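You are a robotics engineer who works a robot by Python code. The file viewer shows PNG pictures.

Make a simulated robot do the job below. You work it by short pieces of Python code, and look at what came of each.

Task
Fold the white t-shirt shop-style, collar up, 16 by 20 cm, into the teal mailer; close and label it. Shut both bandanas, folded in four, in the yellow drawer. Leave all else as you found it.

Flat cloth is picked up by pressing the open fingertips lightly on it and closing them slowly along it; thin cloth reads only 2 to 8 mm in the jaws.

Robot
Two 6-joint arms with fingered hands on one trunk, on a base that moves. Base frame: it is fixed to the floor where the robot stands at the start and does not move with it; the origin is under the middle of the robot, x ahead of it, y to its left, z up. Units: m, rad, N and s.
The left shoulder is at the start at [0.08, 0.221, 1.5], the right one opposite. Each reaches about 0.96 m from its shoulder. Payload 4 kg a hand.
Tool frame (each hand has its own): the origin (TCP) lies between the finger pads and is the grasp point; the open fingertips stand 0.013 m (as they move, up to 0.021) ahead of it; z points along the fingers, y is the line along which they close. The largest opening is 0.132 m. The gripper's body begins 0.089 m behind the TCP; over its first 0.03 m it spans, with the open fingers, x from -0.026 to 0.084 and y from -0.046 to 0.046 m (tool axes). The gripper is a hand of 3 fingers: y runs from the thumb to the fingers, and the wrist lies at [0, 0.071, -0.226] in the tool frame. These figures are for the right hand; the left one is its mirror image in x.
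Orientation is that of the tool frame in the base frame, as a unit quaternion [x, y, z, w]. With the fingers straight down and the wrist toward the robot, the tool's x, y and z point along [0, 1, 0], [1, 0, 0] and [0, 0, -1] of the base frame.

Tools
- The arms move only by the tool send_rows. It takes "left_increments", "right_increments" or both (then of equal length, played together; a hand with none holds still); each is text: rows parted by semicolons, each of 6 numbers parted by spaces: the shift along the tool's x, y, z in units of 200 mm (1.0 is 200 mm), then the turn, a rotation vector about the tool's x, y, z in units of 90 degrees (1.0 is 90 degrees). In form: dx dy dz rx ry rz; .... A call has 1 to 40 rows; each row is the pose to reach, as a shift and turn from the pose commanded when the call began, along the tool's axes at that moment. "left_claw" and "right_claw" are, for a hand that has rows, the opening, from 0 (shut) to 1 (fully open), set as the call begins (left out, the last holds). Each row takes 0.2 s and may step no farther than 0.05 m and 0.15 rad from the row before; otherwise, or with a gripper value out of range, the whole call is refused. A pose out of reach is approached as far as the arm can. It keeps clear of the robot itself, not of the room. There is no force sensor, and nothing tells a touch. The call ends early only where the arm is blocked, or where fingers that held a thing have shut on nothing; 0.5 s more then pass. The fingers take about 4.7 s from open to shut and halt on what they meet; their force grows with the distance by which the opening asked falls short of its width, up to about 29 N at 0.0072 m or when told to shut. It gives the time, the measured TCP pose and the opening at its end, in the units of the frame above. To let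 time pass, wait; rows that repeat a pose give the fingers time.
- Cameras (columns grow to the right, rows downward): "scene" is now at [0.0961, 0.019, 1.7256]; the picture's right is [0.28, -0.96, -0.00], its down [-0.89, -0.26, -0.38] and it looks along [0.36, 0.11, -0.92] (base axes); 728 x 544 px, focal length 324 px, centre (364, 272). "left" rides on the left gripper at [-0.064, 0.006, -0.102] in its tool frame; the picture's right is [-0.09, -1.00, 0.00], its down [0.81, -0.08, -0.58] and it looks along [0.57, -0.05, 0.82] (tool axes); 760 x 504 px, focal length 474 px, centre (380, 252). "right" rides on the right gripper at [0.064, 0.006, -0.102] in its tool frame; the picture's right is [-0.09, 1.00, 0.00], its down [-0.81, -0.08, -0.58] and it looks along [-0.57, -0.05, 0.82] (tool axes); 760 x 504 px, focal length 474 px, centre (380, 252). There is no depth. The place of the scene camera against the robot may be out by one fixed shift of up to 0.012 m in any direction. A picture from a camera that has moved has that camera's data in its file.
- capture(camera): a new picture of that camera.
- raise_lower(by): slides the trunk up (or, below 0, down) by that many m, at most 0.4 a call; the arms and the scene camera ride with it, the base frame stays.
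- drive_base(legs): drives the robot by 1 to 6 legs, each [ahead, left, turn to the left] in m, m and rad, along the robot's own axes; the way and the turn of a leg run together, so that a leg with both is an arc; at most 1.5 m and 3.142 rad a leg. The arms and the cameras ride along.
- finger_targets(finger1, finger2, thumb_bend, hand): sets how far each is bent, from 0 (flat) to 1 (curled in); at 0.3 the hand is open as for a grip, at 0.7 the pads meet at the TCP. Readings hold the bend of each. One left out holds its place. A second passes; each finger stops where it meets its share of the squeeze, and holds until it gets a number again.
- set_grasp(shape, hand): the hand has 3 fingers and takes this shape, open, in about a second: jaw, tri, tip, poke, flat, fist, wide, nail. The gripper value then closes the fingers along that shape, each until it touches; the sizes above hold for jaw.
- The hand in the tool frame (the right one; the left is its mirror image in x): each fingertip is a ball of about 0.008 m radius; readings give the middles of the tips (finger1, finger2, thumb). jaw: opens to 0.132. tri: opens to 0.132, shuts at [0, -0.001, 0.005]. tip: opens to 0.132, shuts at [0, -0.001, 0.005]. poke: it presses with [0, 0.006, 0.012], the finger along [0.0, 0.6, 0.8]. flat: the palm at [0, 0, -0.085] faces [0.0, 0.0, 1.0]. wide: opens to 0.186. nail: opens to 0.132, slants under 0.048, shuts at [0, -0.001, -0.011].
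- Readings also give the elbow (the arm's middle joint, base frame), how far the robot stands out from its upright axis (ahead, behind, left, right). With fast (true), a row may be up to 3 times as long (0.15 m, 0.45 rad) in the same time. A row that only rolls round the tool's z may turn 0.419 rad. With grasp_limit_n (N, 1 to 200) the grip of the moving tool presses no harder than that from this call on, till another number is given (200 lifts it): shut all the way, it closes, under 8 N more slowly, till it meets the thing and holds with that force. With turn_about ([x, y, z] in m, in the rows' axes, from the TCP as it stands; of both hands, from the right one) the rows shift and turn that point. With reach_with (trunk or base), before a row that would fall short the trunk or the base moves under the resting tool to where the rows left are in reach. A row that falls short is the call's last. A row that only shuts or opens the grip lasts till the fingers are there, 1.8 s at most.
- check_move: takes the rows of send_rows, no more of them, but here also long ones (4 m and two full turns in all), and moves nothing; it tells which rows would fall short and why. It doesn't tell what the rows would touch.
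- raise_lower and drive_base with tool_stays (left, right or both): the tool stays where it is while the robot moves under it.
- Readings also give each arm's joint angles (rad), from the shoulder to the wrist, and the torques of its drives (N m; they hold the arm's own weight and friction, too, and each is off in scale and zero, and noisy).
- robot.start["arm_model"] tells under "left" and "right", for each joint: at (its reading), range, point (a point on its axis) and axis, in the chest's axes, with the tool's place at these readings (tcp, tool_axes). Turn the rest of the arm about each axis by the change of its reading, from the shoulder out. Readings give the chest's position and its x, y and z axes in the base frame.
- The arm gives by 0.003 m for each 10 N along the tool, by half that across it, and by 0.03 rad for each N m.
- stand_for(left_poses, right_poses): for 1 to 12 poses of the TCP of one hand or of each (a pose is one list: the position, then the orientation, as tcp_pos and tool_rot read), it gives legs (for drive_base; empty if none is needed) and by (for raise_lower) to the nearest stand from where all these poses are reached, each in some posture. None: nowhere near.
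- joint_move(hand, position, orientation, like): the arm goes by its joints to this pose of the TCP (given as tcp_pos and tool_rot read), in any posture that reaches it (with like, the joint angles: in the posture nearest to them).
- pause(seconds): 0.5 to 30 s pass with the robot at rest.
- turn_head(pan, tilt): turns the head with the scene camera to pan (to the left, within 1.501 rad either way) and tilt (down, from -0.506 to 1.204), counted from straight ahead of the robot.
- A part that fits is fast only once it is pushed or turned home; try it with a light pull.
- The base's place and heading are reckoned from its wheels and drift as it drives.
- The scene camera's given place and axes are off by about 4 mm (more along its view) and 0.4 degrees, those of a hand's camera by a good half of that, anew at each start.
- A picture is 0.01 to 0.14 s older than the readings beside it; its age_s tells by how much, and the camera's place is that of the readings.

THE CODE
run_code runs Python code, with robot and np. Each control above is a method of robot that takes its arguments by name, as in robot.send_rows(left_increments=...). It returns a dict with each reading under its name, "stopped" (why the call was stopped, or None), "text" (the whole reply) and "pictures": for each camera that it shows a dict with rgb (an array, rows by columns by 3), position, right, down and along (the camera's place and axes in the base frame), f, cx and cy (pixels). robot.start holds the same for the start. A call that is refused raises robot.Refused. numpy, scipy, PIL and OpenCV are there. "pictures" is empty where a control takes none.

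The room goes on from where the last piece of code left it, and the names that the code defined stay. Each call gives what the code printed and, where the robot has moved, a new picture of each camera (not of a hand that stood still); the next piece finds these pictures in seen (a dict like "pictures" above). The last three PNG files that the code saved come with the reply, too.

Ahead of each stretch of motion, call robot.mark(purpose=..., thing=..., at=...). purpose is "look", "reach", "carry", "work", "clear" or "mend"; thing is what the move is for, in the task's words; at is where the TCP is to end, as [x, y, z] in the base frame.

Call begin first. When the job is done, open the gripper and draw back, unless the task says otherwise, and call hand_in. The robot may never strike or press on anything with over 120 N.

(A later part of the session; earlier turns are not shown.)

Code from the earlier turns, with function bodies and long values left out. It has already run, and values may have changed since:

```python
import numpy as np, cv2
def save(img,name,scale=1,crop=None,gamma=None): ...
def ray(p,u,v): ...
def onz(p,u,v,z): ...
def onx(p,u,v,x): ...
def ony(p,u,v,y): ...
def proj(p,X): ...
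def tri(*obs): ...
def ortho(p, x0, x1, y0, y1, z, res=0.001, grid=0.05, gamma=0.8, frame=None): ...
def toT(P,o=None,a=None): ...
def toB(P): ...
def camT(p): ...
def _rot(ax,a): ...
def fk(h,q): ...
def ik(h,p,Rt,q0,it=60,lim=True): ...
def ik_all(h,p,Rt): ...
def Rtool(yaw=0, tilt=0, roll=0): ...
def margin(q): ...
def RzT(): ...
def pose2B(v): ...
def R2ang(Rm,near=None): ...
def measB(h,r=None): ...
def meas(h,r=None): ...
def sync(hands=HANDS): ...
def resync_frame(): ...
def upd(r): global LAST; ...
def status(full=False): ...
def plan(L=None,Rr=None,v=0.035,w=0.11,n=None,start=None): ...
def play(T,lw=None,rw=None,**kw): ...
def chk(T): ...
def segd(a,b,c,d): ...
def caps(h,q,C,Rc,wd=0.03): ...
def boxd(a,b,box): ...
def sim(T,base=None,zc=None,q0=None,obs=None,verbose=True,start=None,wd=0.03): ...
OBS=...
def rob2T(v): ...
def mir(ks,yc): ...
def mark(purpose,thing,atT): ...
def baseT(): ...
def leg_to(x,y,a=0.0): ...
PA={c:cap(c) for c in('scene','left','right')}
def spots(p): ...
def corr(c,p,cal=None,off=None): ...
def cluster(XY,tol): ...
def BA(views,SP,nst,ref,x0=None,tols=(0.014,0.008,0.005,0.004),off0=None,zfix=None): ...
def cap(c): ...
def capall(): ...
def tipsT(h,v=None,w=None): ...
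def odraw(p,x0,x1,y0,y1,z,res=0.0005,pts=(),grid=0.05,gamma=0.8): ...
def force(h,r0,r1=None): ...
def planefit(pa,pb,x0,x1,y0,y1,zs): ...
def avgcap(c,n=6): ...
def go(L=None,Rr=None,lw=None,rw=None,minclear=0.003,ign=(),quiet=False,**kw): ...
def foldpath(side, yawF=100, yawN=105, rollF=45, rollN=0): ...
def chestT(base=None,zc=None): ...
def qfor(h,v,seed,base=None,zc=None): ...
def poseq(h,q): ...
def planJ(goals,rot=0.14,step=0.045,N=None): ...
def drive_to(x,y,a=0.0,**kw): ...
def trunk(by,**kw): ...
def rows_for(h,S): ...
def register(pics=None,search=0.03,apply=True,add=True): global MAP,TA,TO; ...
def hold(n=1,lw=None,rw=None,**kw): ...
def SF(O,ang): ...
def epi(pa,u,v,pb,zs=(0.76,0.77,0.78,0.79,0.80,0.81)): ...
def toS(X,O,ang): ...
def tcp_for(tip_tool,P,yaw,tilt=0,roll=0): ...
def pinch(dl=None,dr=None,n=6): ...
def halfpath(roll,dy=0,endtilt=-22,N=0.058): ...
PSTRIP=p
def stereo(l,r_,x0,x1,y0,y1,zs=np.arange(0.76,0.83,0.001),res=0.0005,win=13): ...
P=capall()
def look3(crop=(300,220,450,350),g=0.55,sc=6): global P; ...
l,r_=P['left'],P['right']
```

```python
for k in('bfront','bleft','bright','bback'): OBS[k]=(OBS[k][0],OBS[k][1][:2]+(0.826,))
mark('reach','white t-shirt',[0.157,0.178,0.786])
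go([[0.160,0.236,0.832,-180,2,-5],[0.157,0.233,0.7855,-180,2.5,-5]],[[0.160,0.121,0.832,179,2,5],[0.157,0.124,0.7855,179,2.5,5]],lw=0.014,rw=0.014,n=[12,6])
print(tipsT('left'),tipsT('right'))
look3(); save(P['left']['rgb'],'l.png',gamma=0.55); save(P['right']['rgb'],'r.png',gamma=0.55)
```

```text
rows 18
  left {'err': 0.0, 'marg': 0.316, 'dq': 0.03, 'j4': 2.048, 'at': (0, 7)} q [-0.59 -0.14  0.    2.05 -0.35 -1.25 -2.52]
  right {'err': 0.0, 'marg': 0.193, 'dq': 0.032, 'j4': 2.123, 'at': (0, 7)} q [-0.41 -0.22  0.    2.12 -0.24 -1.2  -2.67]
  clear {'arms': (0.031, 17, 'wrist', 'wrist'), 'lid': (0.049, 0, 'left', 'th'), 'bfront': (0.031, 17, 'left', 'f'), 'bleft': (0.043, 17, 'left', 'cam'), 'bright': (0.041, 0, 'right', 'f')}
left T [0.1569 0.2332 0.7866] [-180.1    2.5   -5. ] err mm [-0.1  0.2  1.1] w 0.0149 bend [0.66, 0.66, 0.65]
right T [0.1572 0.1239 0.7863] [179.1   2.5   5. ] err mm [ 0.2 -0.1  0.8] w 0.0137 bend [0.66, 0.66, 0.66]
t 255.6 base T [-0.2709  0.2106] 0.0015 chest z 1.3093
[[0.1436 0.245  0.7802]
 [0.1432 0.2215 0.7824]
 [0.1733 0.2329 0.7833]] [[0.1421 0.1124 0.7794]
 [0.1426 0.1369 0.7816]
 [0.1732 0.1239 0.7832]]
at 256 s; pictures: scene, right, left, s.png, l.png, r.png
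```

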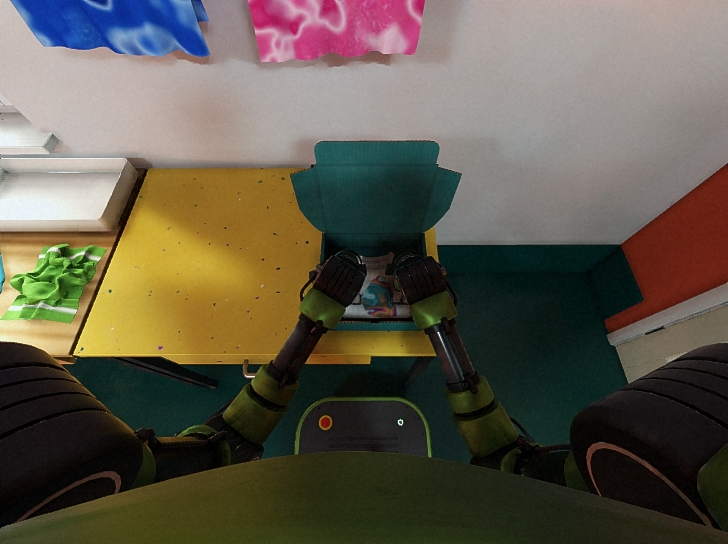

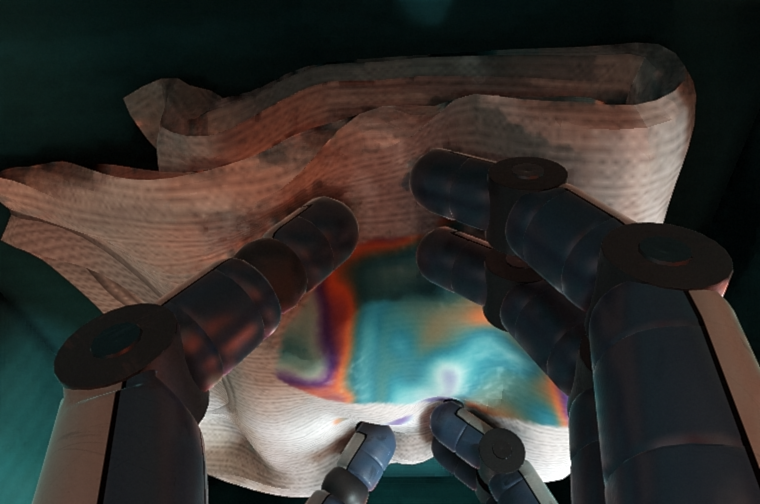

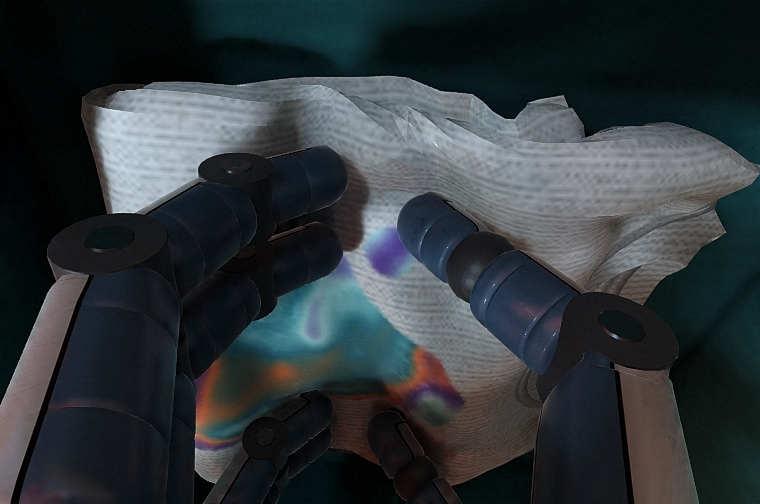

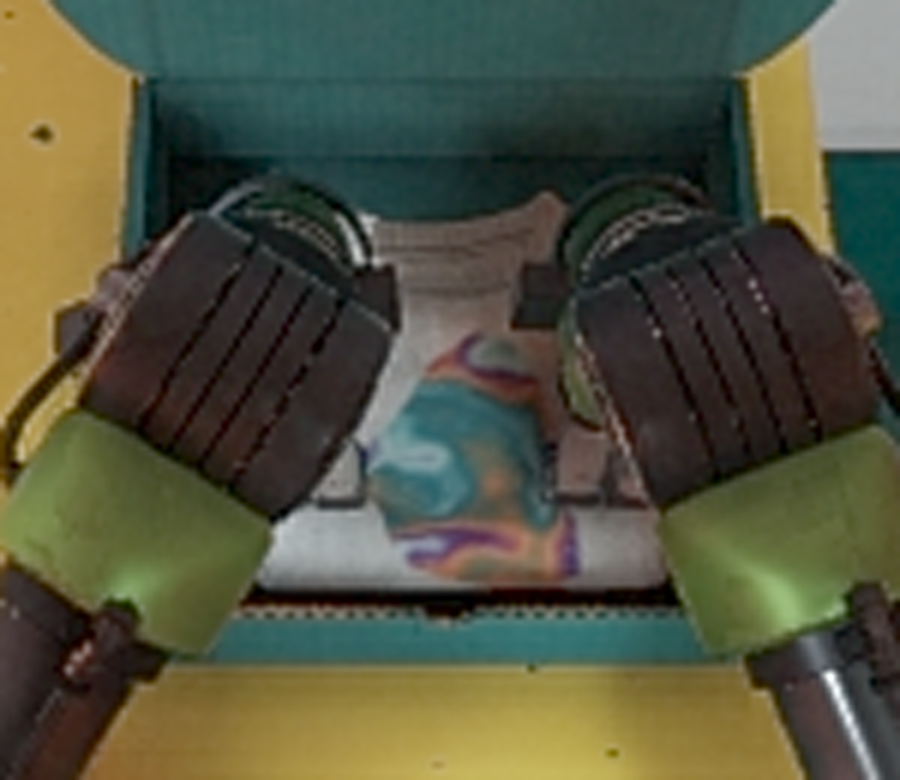

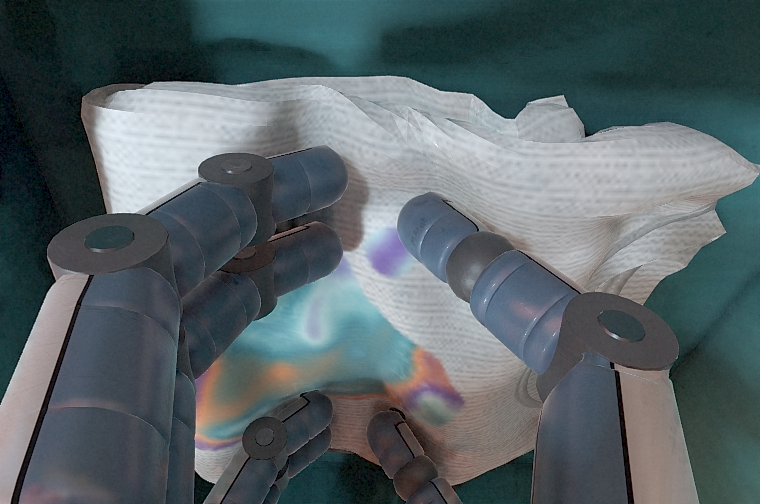

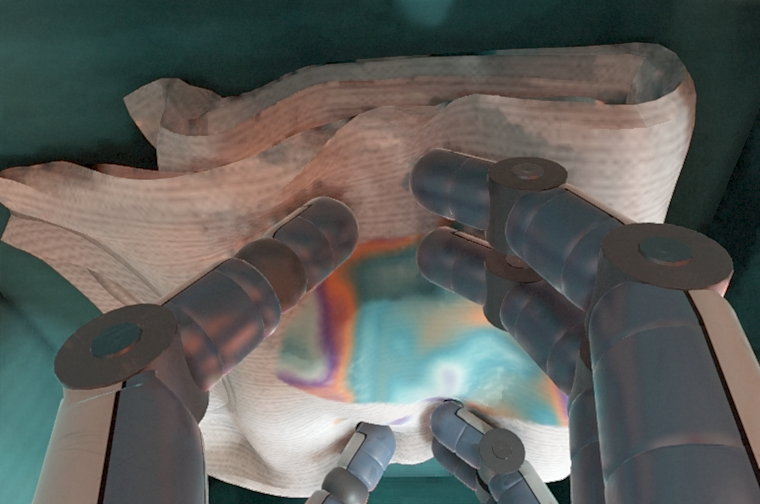

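```python
mark('work','white t-shirt',[0.157,0.178,0.786])
r=upd(robot.finger_targets(thumb_bend=0.30,hand='right')); status(); print(tipsT('right'))
look3(); save(P['left']['rgb'],'l.png',gamma=0.55); save(P['right']['rgb'],'r.png',gamma=0.55)
```

```text
left T [0.1571 0.233  0.7866] [-180.1    2.5   -5. ] err mm [ 0.1 -0.   1.1] w 0.0134 bend [0.66, 0.66, 0.66]
right T [0.1572 0.1241 0.7864] [179.1   2.7   5. ] err mm [0.2 0.1 0.9] w 0.073 bend [0.67, 0.66, 0.3]
t 257.3 base T [-0.2709  0.2106] 0.0015 chest z 1.3092
[[0.1436 0.1127 0.7795]
 [0.1442 0.137  0.7823]
 [0.2312 0.1231 0.7853]]
at 258 s; pictures: scene, right, s.png, l.png, r.png
```

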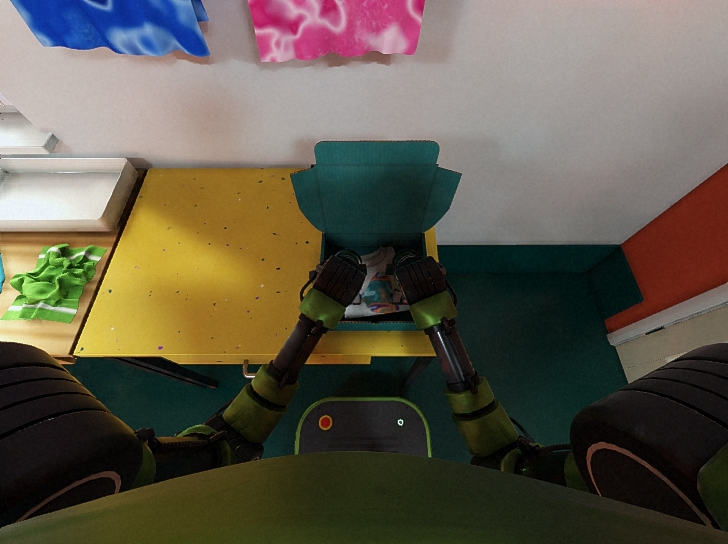

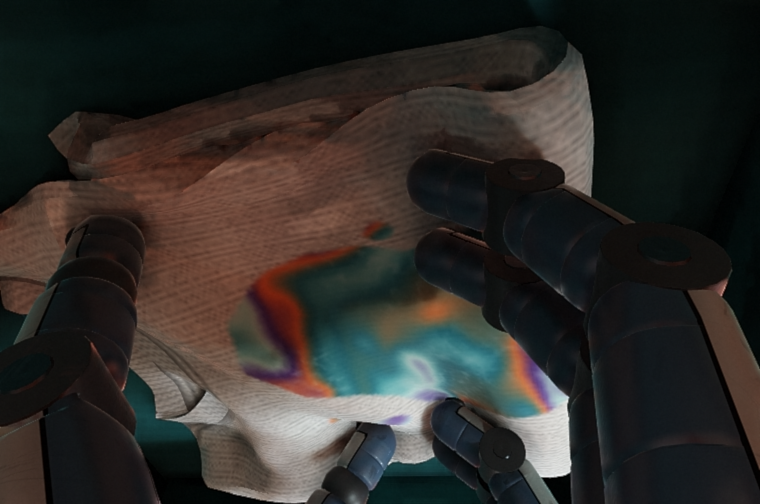

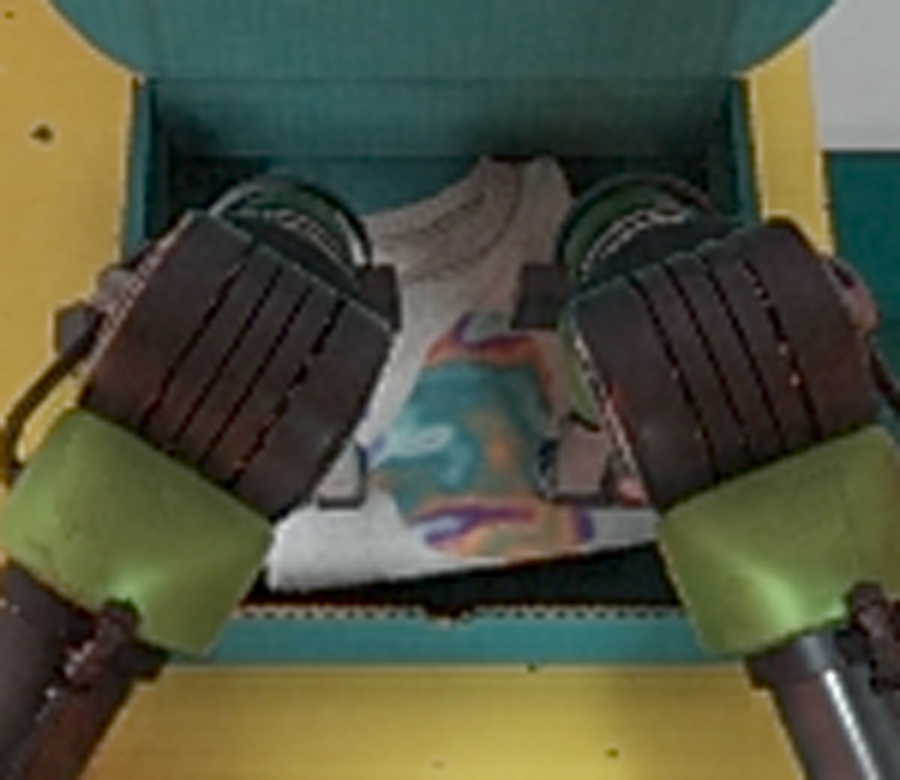

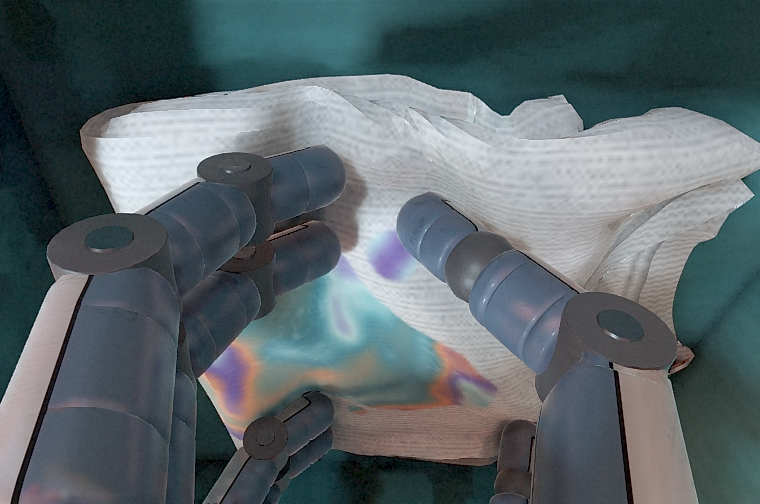

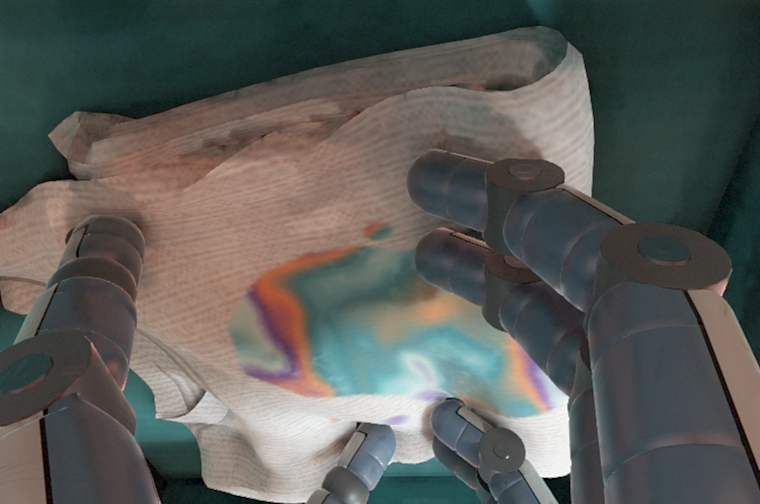

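```python
P=capall(); l=avgcap('left',4); r_=avgcap('right',6)
save(r_['rgb'],'r.png',scale=3,crop=(0,60,300,300),gamma=0.45); save(l['rgb'],'l.png',scale=3,crop=(420,40,720,240),gamma=0.55)
for nm,p,u,v in[('Rc',r_,49,135),('Rc2',r_,76,111),('Rc3',r_,135,120),('Rc4',r_,75,175),('Rfold',r_,545,28),('Rtop',r_,60,182),('Lc',l,564,96),('Lc2',l,525,102),('Lc3',l,583,130),('Lc4',l,470,93),('Ltop',l,600,122)]:
    print(nm,[np.round(onz(p,u,v,z),4) for z in(0.765,0.772,0.78,0.79)])
print(l['position'],r_['position'])
```

```text
Rc [array([0.2468, 0.0987, 0.765 ]), array([0.2407, 0.0957, 0.772 ]), array([0.2338, 0.0924, 0.78  ]), array([0.2251, 0.0882, 0.79  ])]
Rc2 [array([0.2357, 0.0929, 0.765 ]), array([0.2303, 0.0903, 0.772 ]), array([0.2241, 0.0873, 0.78  ]), array([0.2164, 0.0837, 0.79  ])]
Rc3 [array([0.2211, 0.0967, 0.765 ]), array([0.2166, 0.0939, 0.772 ]), array([0.2114, 0.0907, 0.78  ]), array([0.205 , 0.0867, 0.79  ])]
Rc4 [array([0.2463, 0.1113, 0.765 ]), array([0.2402, 0.1076, 0.772 ]), array([0.2333, 0.1033, 0.78  ]), array([0.2247, 0.0981, 0.79  ])]
Rfold [array([0.1175, 0.0843, 0.765 ]), array([0.1193, 0.0823, 0.772 ]), array([0.1213, 0.0799, 0.78  ]), array([0.1239, 0.077 , 0.79  ])]
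Rtop [array([0.252 , 0.1131, 0.765 ]), array([0.2456, 0.1093, 0.772 ]), array([0.2383, 0.105 , 0.78  ]), array([0.2292, 0.0995, 0.79  ])]
Lc [array([0.2059, 0.2642, 0.765 ]), array([0.2026, 0.2668, 0.772 ]), array([0.1987, 0.2697, 0.78  ]), array([0.1939, 0.2734, 0.79  ])]
Lc2 [array([0.196 , 0.2618, 0.765 ]), array([0.1932, 0.2645, 0.772 ]), array([0.1901, 0.2676, 0.78  ]), array([0.1861, 0.2714, 0.79  ])]
Lc3 [array([0.2147, 0.2552, 0.765 ]), array([0.2108, 0.2583, 0.772 ]), array([0.2064, 0.2618, 0.78  ]), array([0.2009, 0.2663, 0.79  ])]
Lc4 [array([0.1808, 0.2629, 0.765 ]), array([0.1789, 0.2656, 0.772 ]), array([0.1767, 0.2686, 0.78  ]), array([0.174 , 0.2724, 0.79  ])]
Ltop [array([0.2185, 0.2579, 0.765 ]), array([0.2144, 0.2608, 0.772 ]), array([0.2098, 0.2642, 0.78  ]), array([0.2039, 0.2684, 0.79  ])]
[0.1482 0.3084 0.8853] [0.1468 0.0505 0.8801]
at 258 s; pictures: r.png, l.png
```

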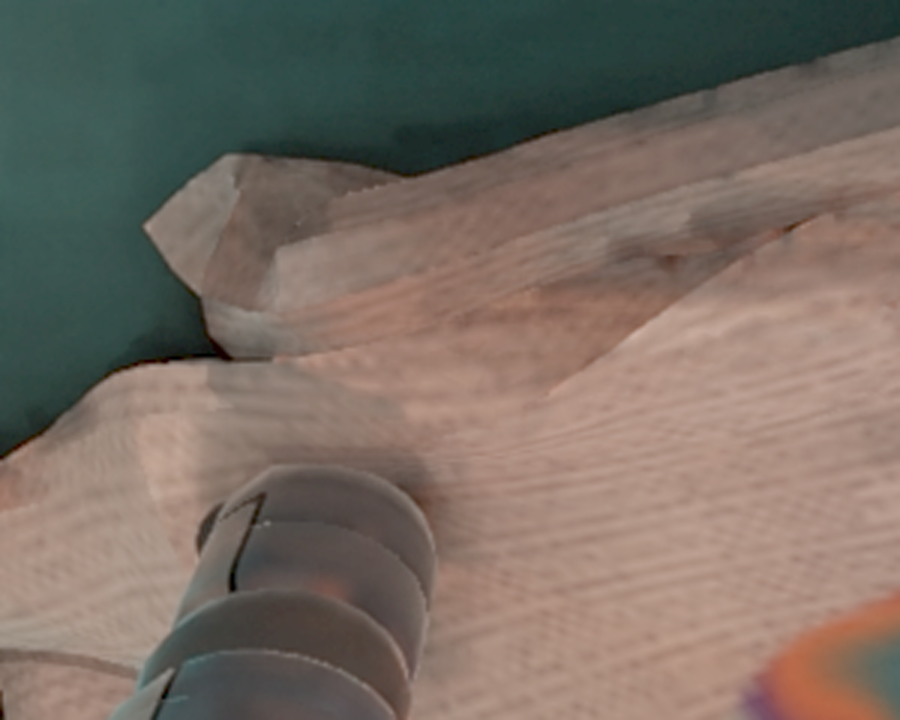

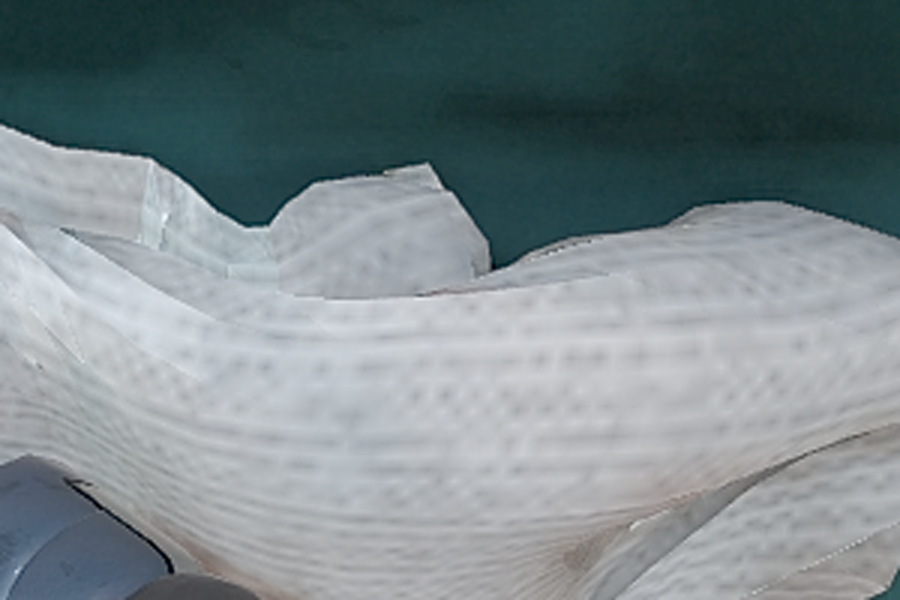

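```python
r=upd(robot.finger_targets(thumb_bend=0.31,hand='left')); status(); print(tipsT('left'))
look3(); save(P['left']['rgb'],'l.png',gamma=0.55); save(P['right']['rgb'],'r.png',gamma=0.55)
```

```text
left T [0.1564 0.233  0.7865] [-180.1    2.6   -4.9] err mm [-0.6 -0.   1. ] w 0.072 bend [0.67, 0.66, 0.31]
right T [0.157  0.1241 0.7866] [179.1   2.5   5. ] err mm [0.  0.1 1.1] w 0.0742 bend [0.67, 0.66, 0.3]
t 259.5 base T [-0.271   0.2106] 0.0015 chest z 1.3092
[[0.1428 0.2444 0.7791]
 [0.1427 0.2213 0.7823]
 [0.2282 0.2327 0.7852]]
at 261 s; pictures: scene, left, s.png, l.png, r.png
```

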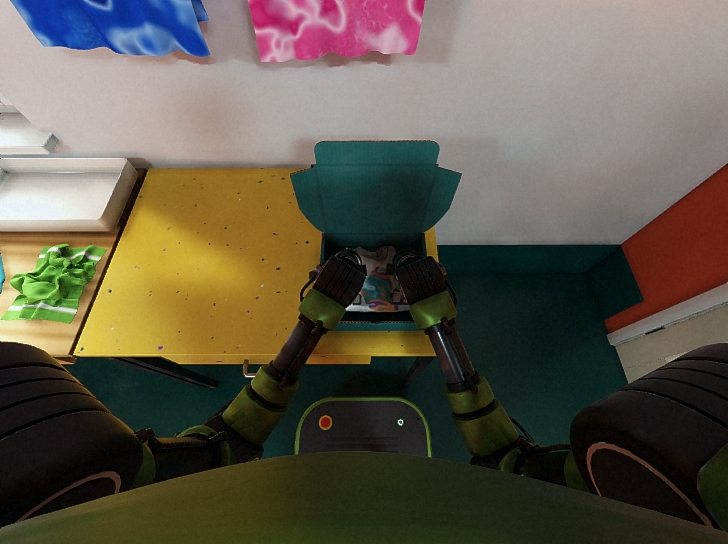

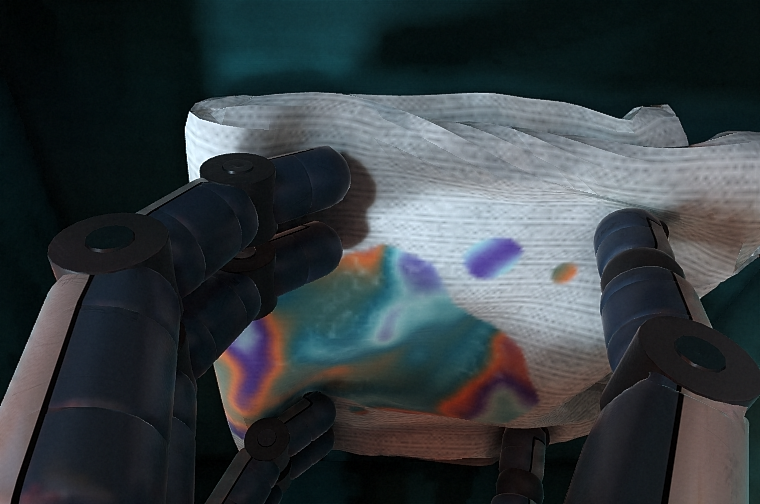

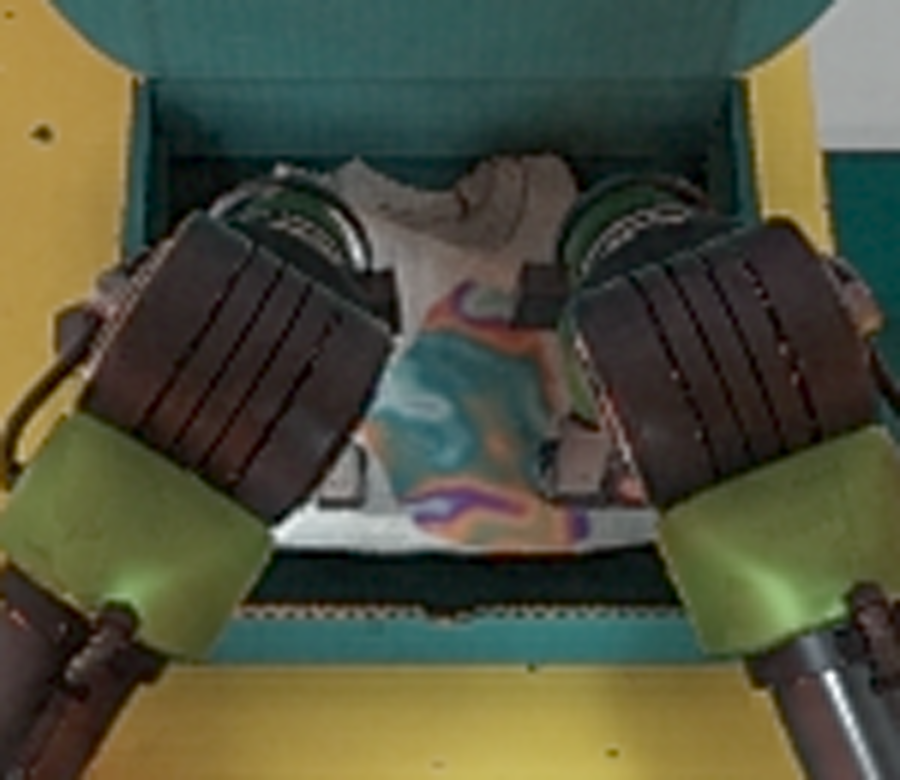

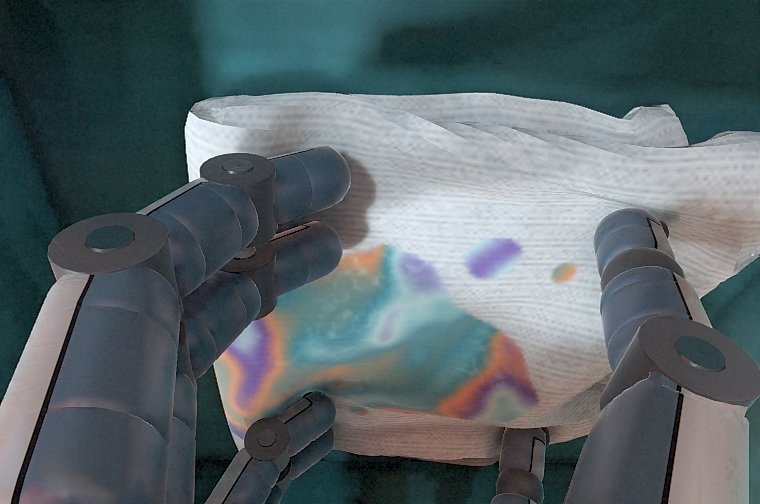

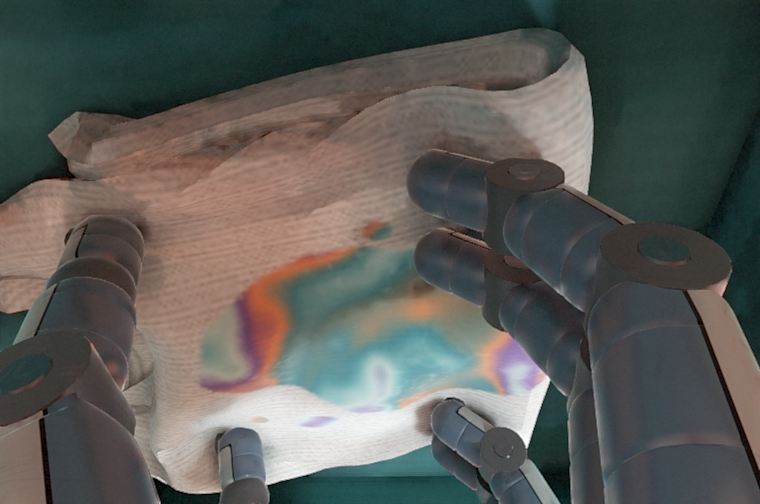

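```python
mark('work','white t-shirt',[0.133,0.178,0.786])
go([[0.133,0.2305,0.7858,-180,5,-5]],[[0.133,0.1270,0.7858,179,5,5]],n=[6])
look3(); save(P['left']['rgb'],'l.png',gamma=0.55); save(P['right']['rgb'],'r.png',gamma=0.55)
```

```text
rows 6
  left {'err': 0.0, 'marg': 0.462, 'dq': 0.021, 'j4': 2.054, 'at': (5, 4)} q [-0.66 -0.21  0.    2.1  -0.42 -1.22 -2.44]
  right {'err': 0.0, 'marg': 0.34, 'dq': 0.022, 'j4': 2.13, 'at': (0, 7)} q [-0.48 -0.31  0.    2.18 -0.31 -1.15 -2.59]
  clear {'arms': (0.027, 5, 'wrist', 'wrist'), 'bfront': (0.005, 5, 'left', 'f'), 'bleft': (0.043, 5, 'left', 'cam'), 'bright': (0.043, 5, 'right', 'cam')}
left T [0.1333 0.2308 0.7865] [-180.1    5.1   -4.8] err mm [0.3 0.3 0.7] w 0.0732 bend [0.67, 0.66, 0.3]
right T [0.1331 0.1267 0.7868] [179.1   4.9   4.9] err mm [ 0.1 -0.3  1. ] w 0.0739 bend [0.67, 0.66, 0.3]
t 262.5 base T [-0.2709  0.2106] 0.0015 chest z 1.3092
at 263 s; pictures: scene, right, left, s.png, l.png, r.png
```

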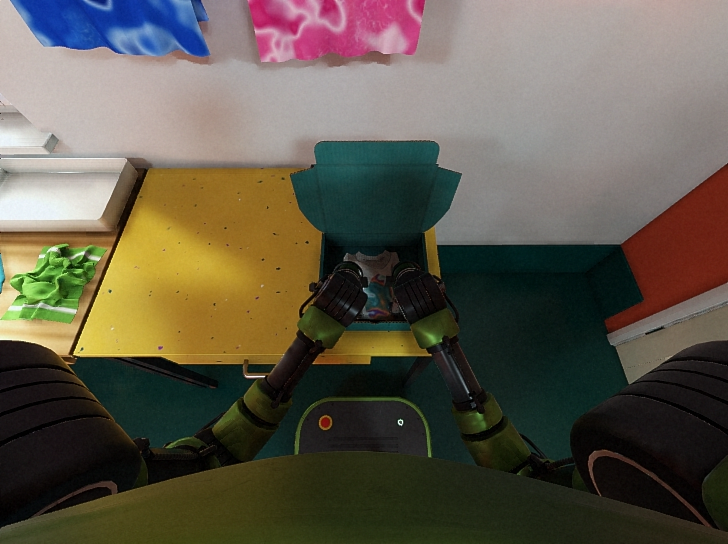

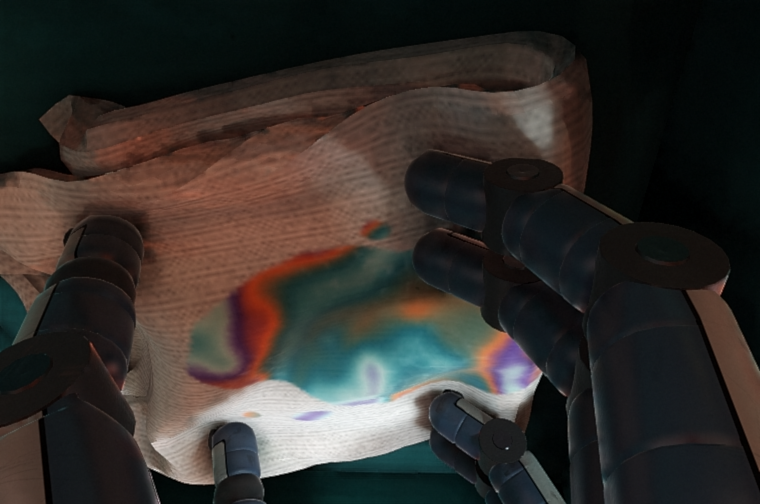

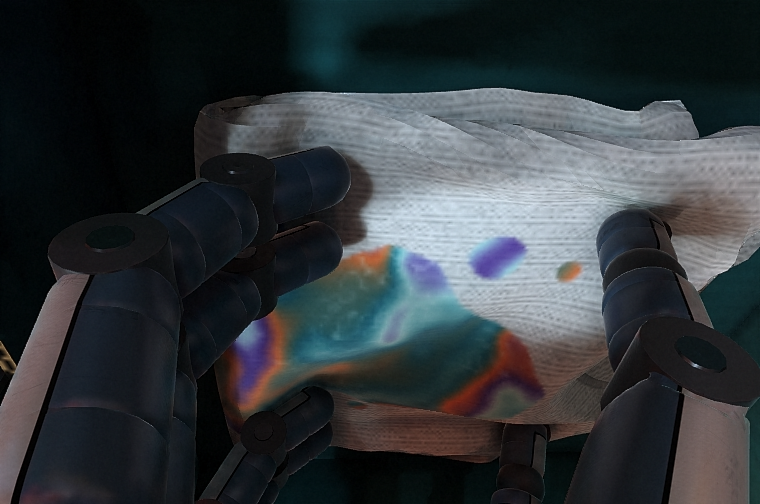

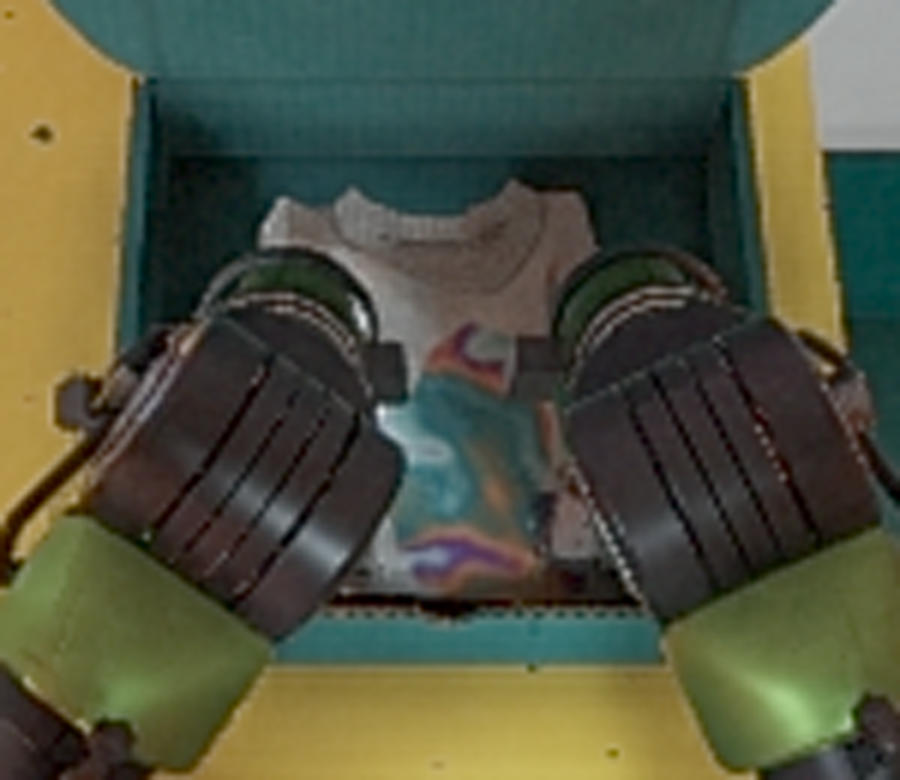

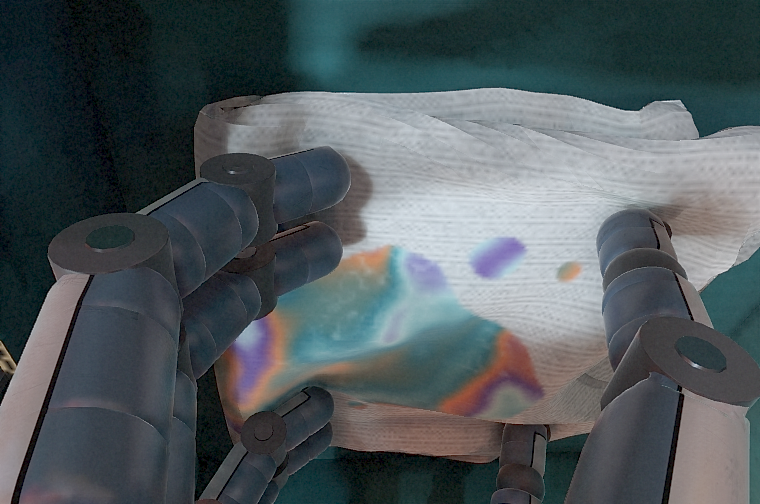

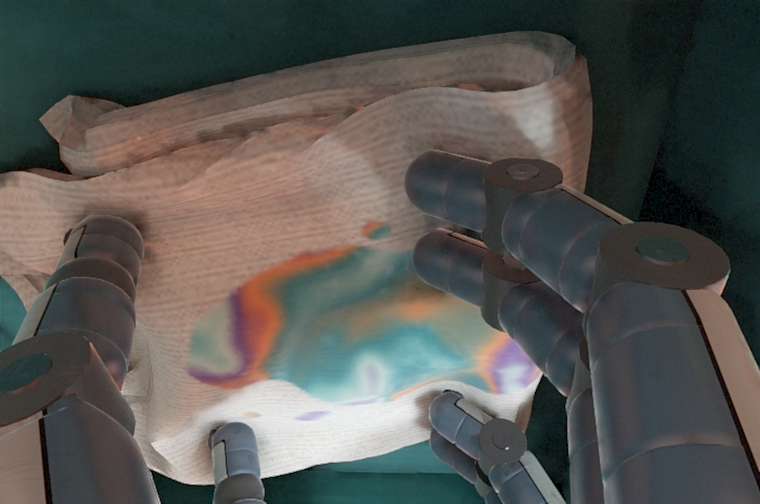

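```python
mark('clear','white t-shirt',[0.175,0.18,0.88])
go([[0.138,0.232,0.815,-180,4,-5],[0.175,0.256,0.875,-180,0,-4]],[[0.138,0.125,0.815,179,4,5],[0.175,0.104,0.875,179,0,4]],v=0.025,quiet=True)
look3(); save(P['left']['rgb'],'l.png',gamma=0.55); save(P['right']['rgb'],'r.png',gamma=0.55)
```

```text
left T [0.1743 0.2564 0.875 ] [-180.    -0.1   -4.1] err mm [-0.7  0.4  0. ] w 0.0751 bend [0.65, 0.65, 0.3]
right T [0.1745 0.1031 0.8751] [179.1  -0.    4.1] err mm [-0.5 -0.9  0.1] w 0.0758 bend [0.66, 0.66, 0.3]
t 264.7 base T [-0.2709  0.2106] 0.0015 chest z 1.3092
at 265 s; pictures: scene, right, left, s.png, l.png, r.png
```

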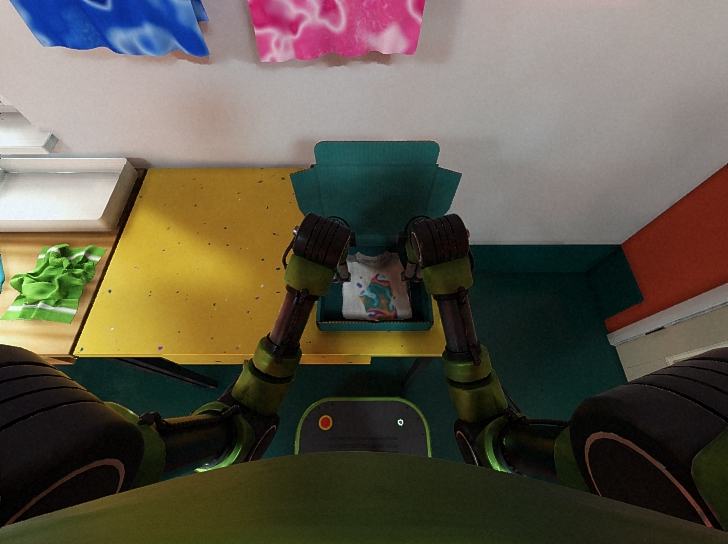

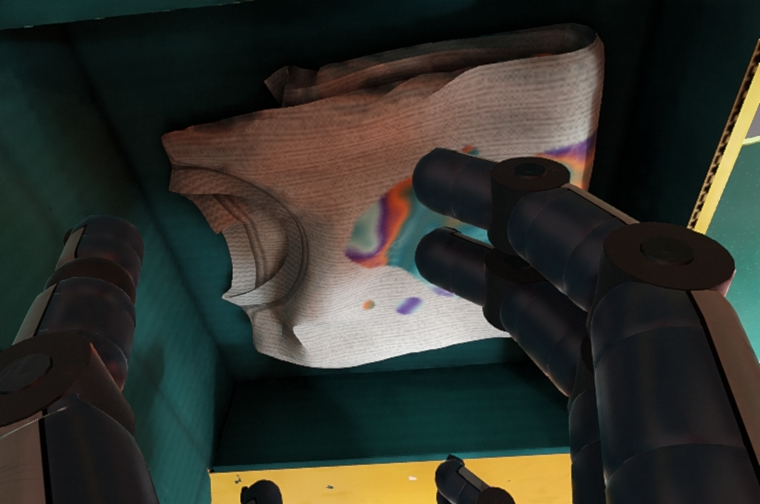

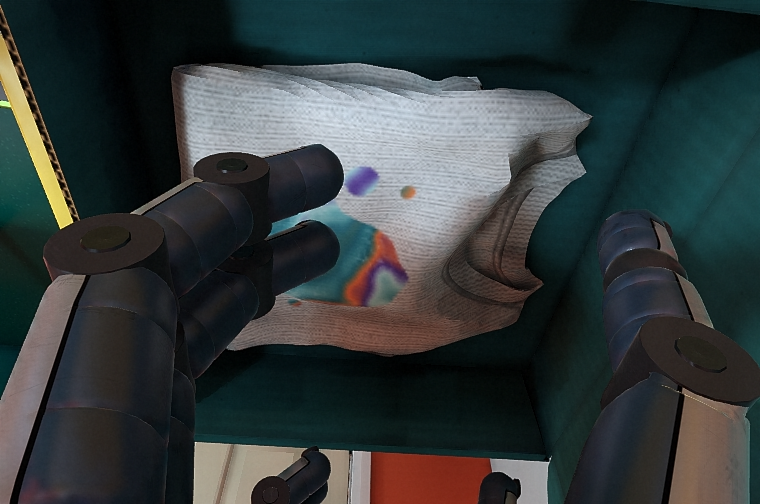

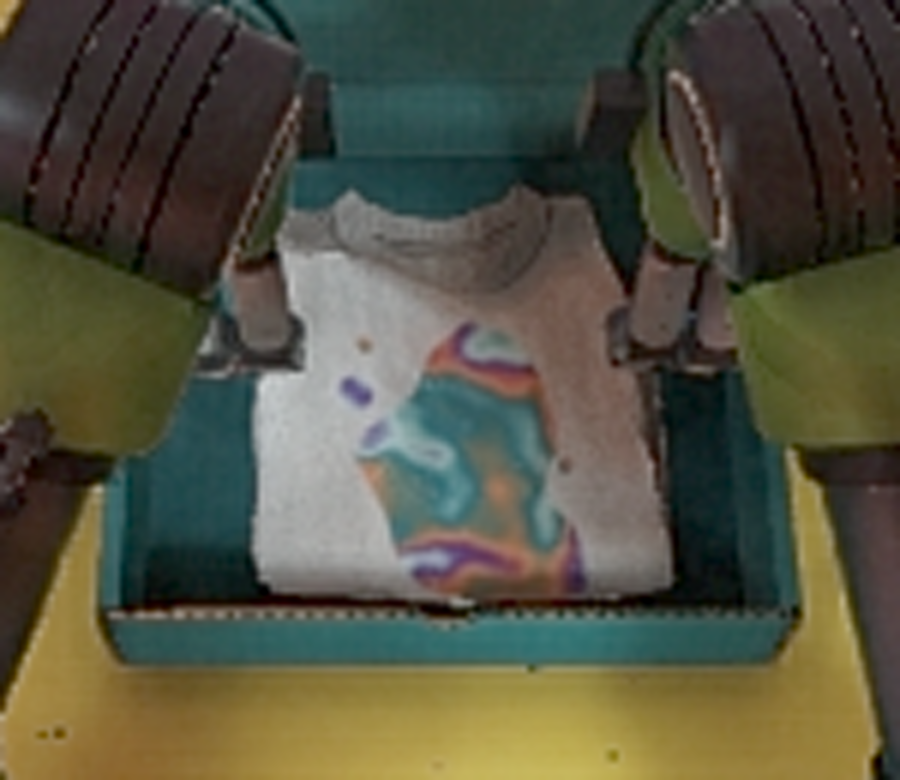

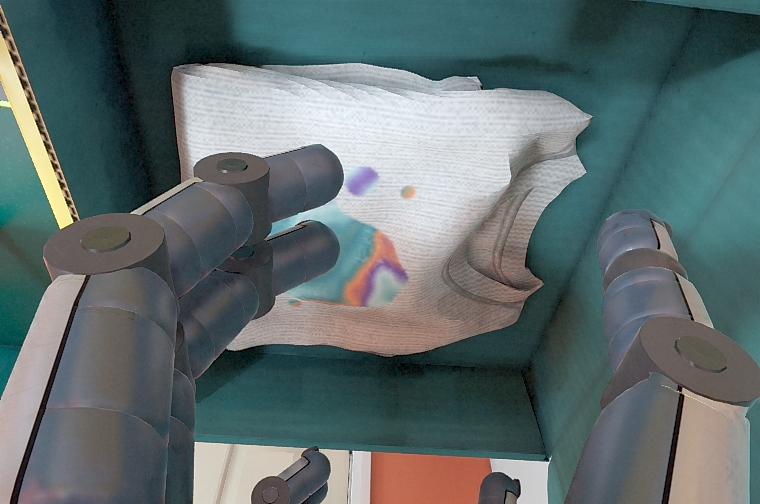

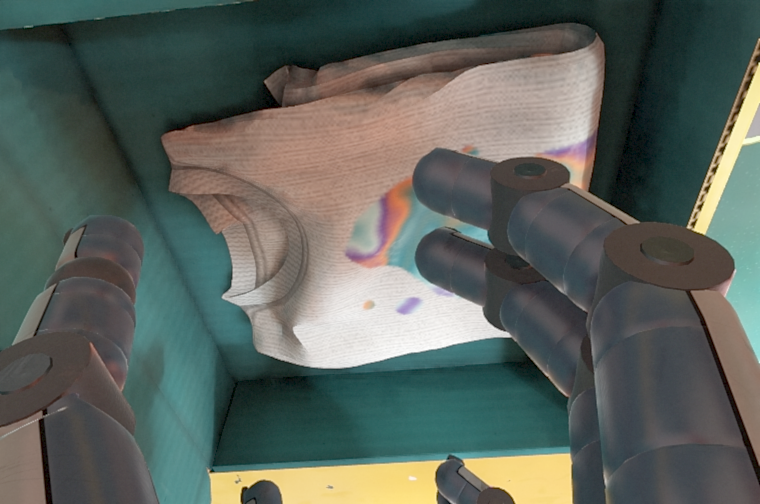

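```python
l,r_=P['left'],P['right']
pts={}
for nm,a,b in[('L sh',(592,117),(257,349)),('R sh',(517,322),(163,135)),('R neck',(544,287),(168,190)),('L neck',(585,173),(221,296)),('dot',(408,192),(369,305)),('purple',(362,181),(409,305)),('tip',(408,278),(346,252)),('greendot',(295,303),(471,149)),('pucker',(510,155),(295,325))]:
    pts[nm]=tri((l,*a),(r_,*b)); print(nm,pts[nm])
print('fold L',tri((l,173,72),(P['scene'],300+260/6,220+588/6)),'fold R',tri((r_,602,42),(P['scene'],300+673/6,220+588/6)))
print('L low edge',[np.round(onz(l,u,v,0.772),4) for u,v in[(190,64),(270,66),(355,63),(430,80),(478,77)]])
print('R low edge',[np.round(onz(r_,u,v,0.772),4) for u,v in[(580,23),(500,34),(420,43),(320,68),(285,66),(263,81)]])
print('hump L',ony(r_,330,368,0.245),'hump R',ony(l,390,356,0.115))
save(odraw(P['scene'],0.04,0.32,0.03,0.33,0.785,res=0.0004,grid=0.02,gamma=0.6),'os.png')
```

```text
L sh (array([0.2681, 0.2548, 0.7786]), [0.0001, 0.0001])
R sh (array([0.276 , 0.1147, 0.7693]), [0.0008, 0.0008])
R neck (array([0.2854, 0.144 , 0.7672]), [0.0001, 0.0001])
L neck (array([0.2832, 0.2204, 0.7646]), [0.0003, 0.0003])
dot (array([0.1929, 0.2148, 0.7877]), [0.0, 0.0])
purple (array([0.1712, 0.2181, 0.7869]), [0.0001, 0.0001])
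tip (array([0.1984, 0.1696, 0.7966]), [0.0002, 0.0002])
greendot (array([0.1382, 0.1301, 0.7817]), [0.0003, 0.0003])
pucker (array([0.2383, 0.234 , 0.78  ]), [0.0009, 0.0009])
fold L (array([0.0893, 0.2574, 0.7769]), [0.0014, 0.0014]) fold R (array([0.0874, 0.0909, 0.7786]), [0.0011, 0.0011])
L low edge [array([0.0957, 0.2584, 0.772 ]), array([0.1291, 0.2608, 0.772 ]), array([0.1645, 0.2655, 0.772 ]), array([0.1968, 0.2615, 0.772 ]), array([0.2168, 0.2647, 0.772 ])]
R low edge [array([0.095 , 0.0858, 0.772 ]), array([0.1258, 0.0866, 0.772 ]), array([0.1572, 0.0866, 0.772 ]), array([0.1985, 0.092 , 0.772 ]), array([0.2125, 0.0896, 0.772 ]), array([0.223 , 0.0946, 0.772 ])]
hump L [0.2183 0.245  0.8047] hump R [0.1952 0.115  0.8034]
at 265 s; pictures: os.png
```

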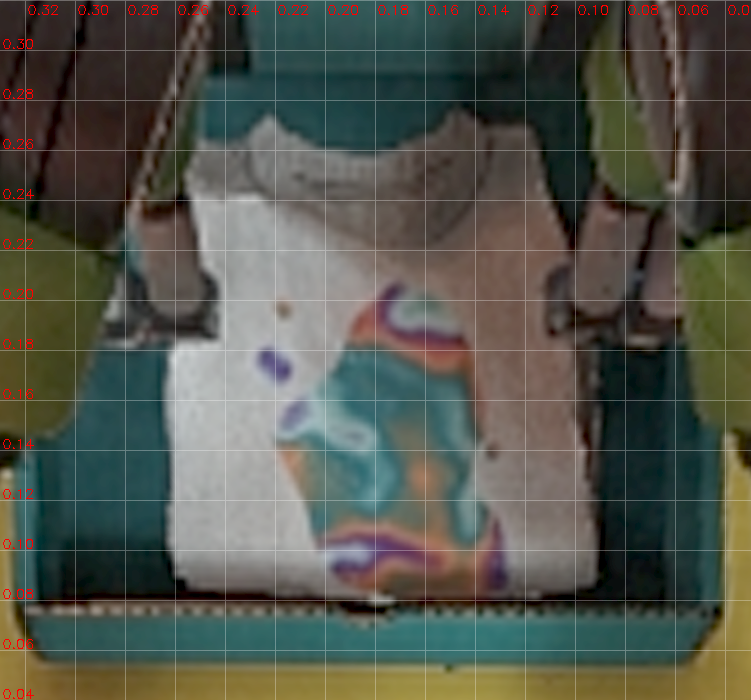

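```python
S=avgcap('scene',8); S0=S
save(S['rgb'],'s.png',scale=5,crop=(280,130,480,340),gamma=0.6)
print(S['position'])
print(list(PA.keys()) if 'PA' in globals() else None)
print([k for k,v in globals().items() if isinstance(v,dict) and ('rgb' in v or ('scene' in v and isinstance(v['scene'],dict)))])
```

```text
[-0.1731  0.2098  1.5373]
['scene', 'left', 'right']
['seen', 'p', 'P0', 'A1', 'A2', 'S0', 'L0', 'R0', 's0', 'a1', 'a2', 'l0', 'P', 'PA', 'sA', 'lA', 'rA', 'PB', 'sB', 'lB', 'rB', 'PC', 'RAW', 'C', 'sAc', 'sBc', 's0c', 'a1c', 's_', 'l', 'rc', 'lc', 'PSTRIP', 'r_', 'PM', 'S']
at 265 s; pictures: s.png
```

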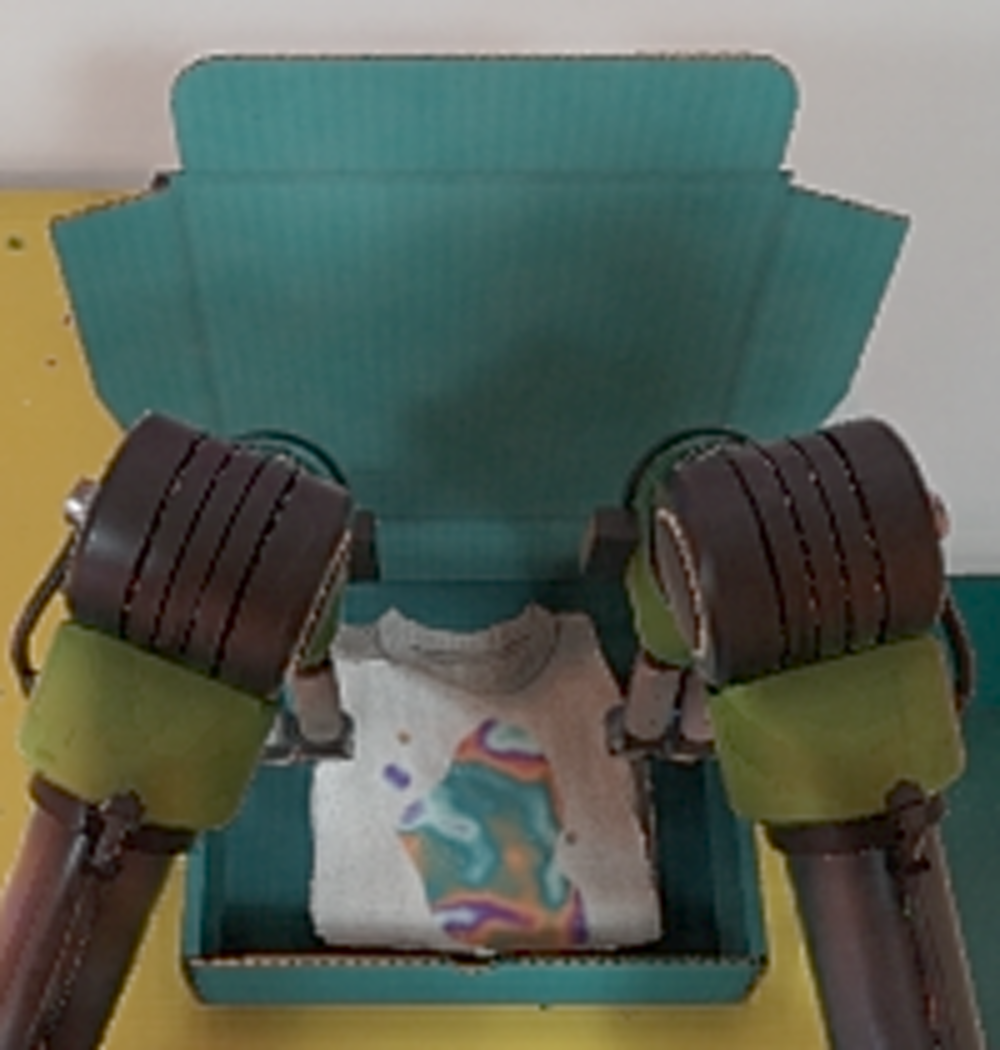

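```python
So=PSTRIP['scene'] if 'scene' in PSTRIP else PSTRIP
print(So['position'],So['along'])
save(So['rgb'],'so.png',scale=5,crop=(460,130,680,340),gamma=0.6)
```

```text
[-0.1675  0.6258  1.5372] [ 0.4541 -0.0053 -0.8909]
at 265 s; pictures: so.png
```

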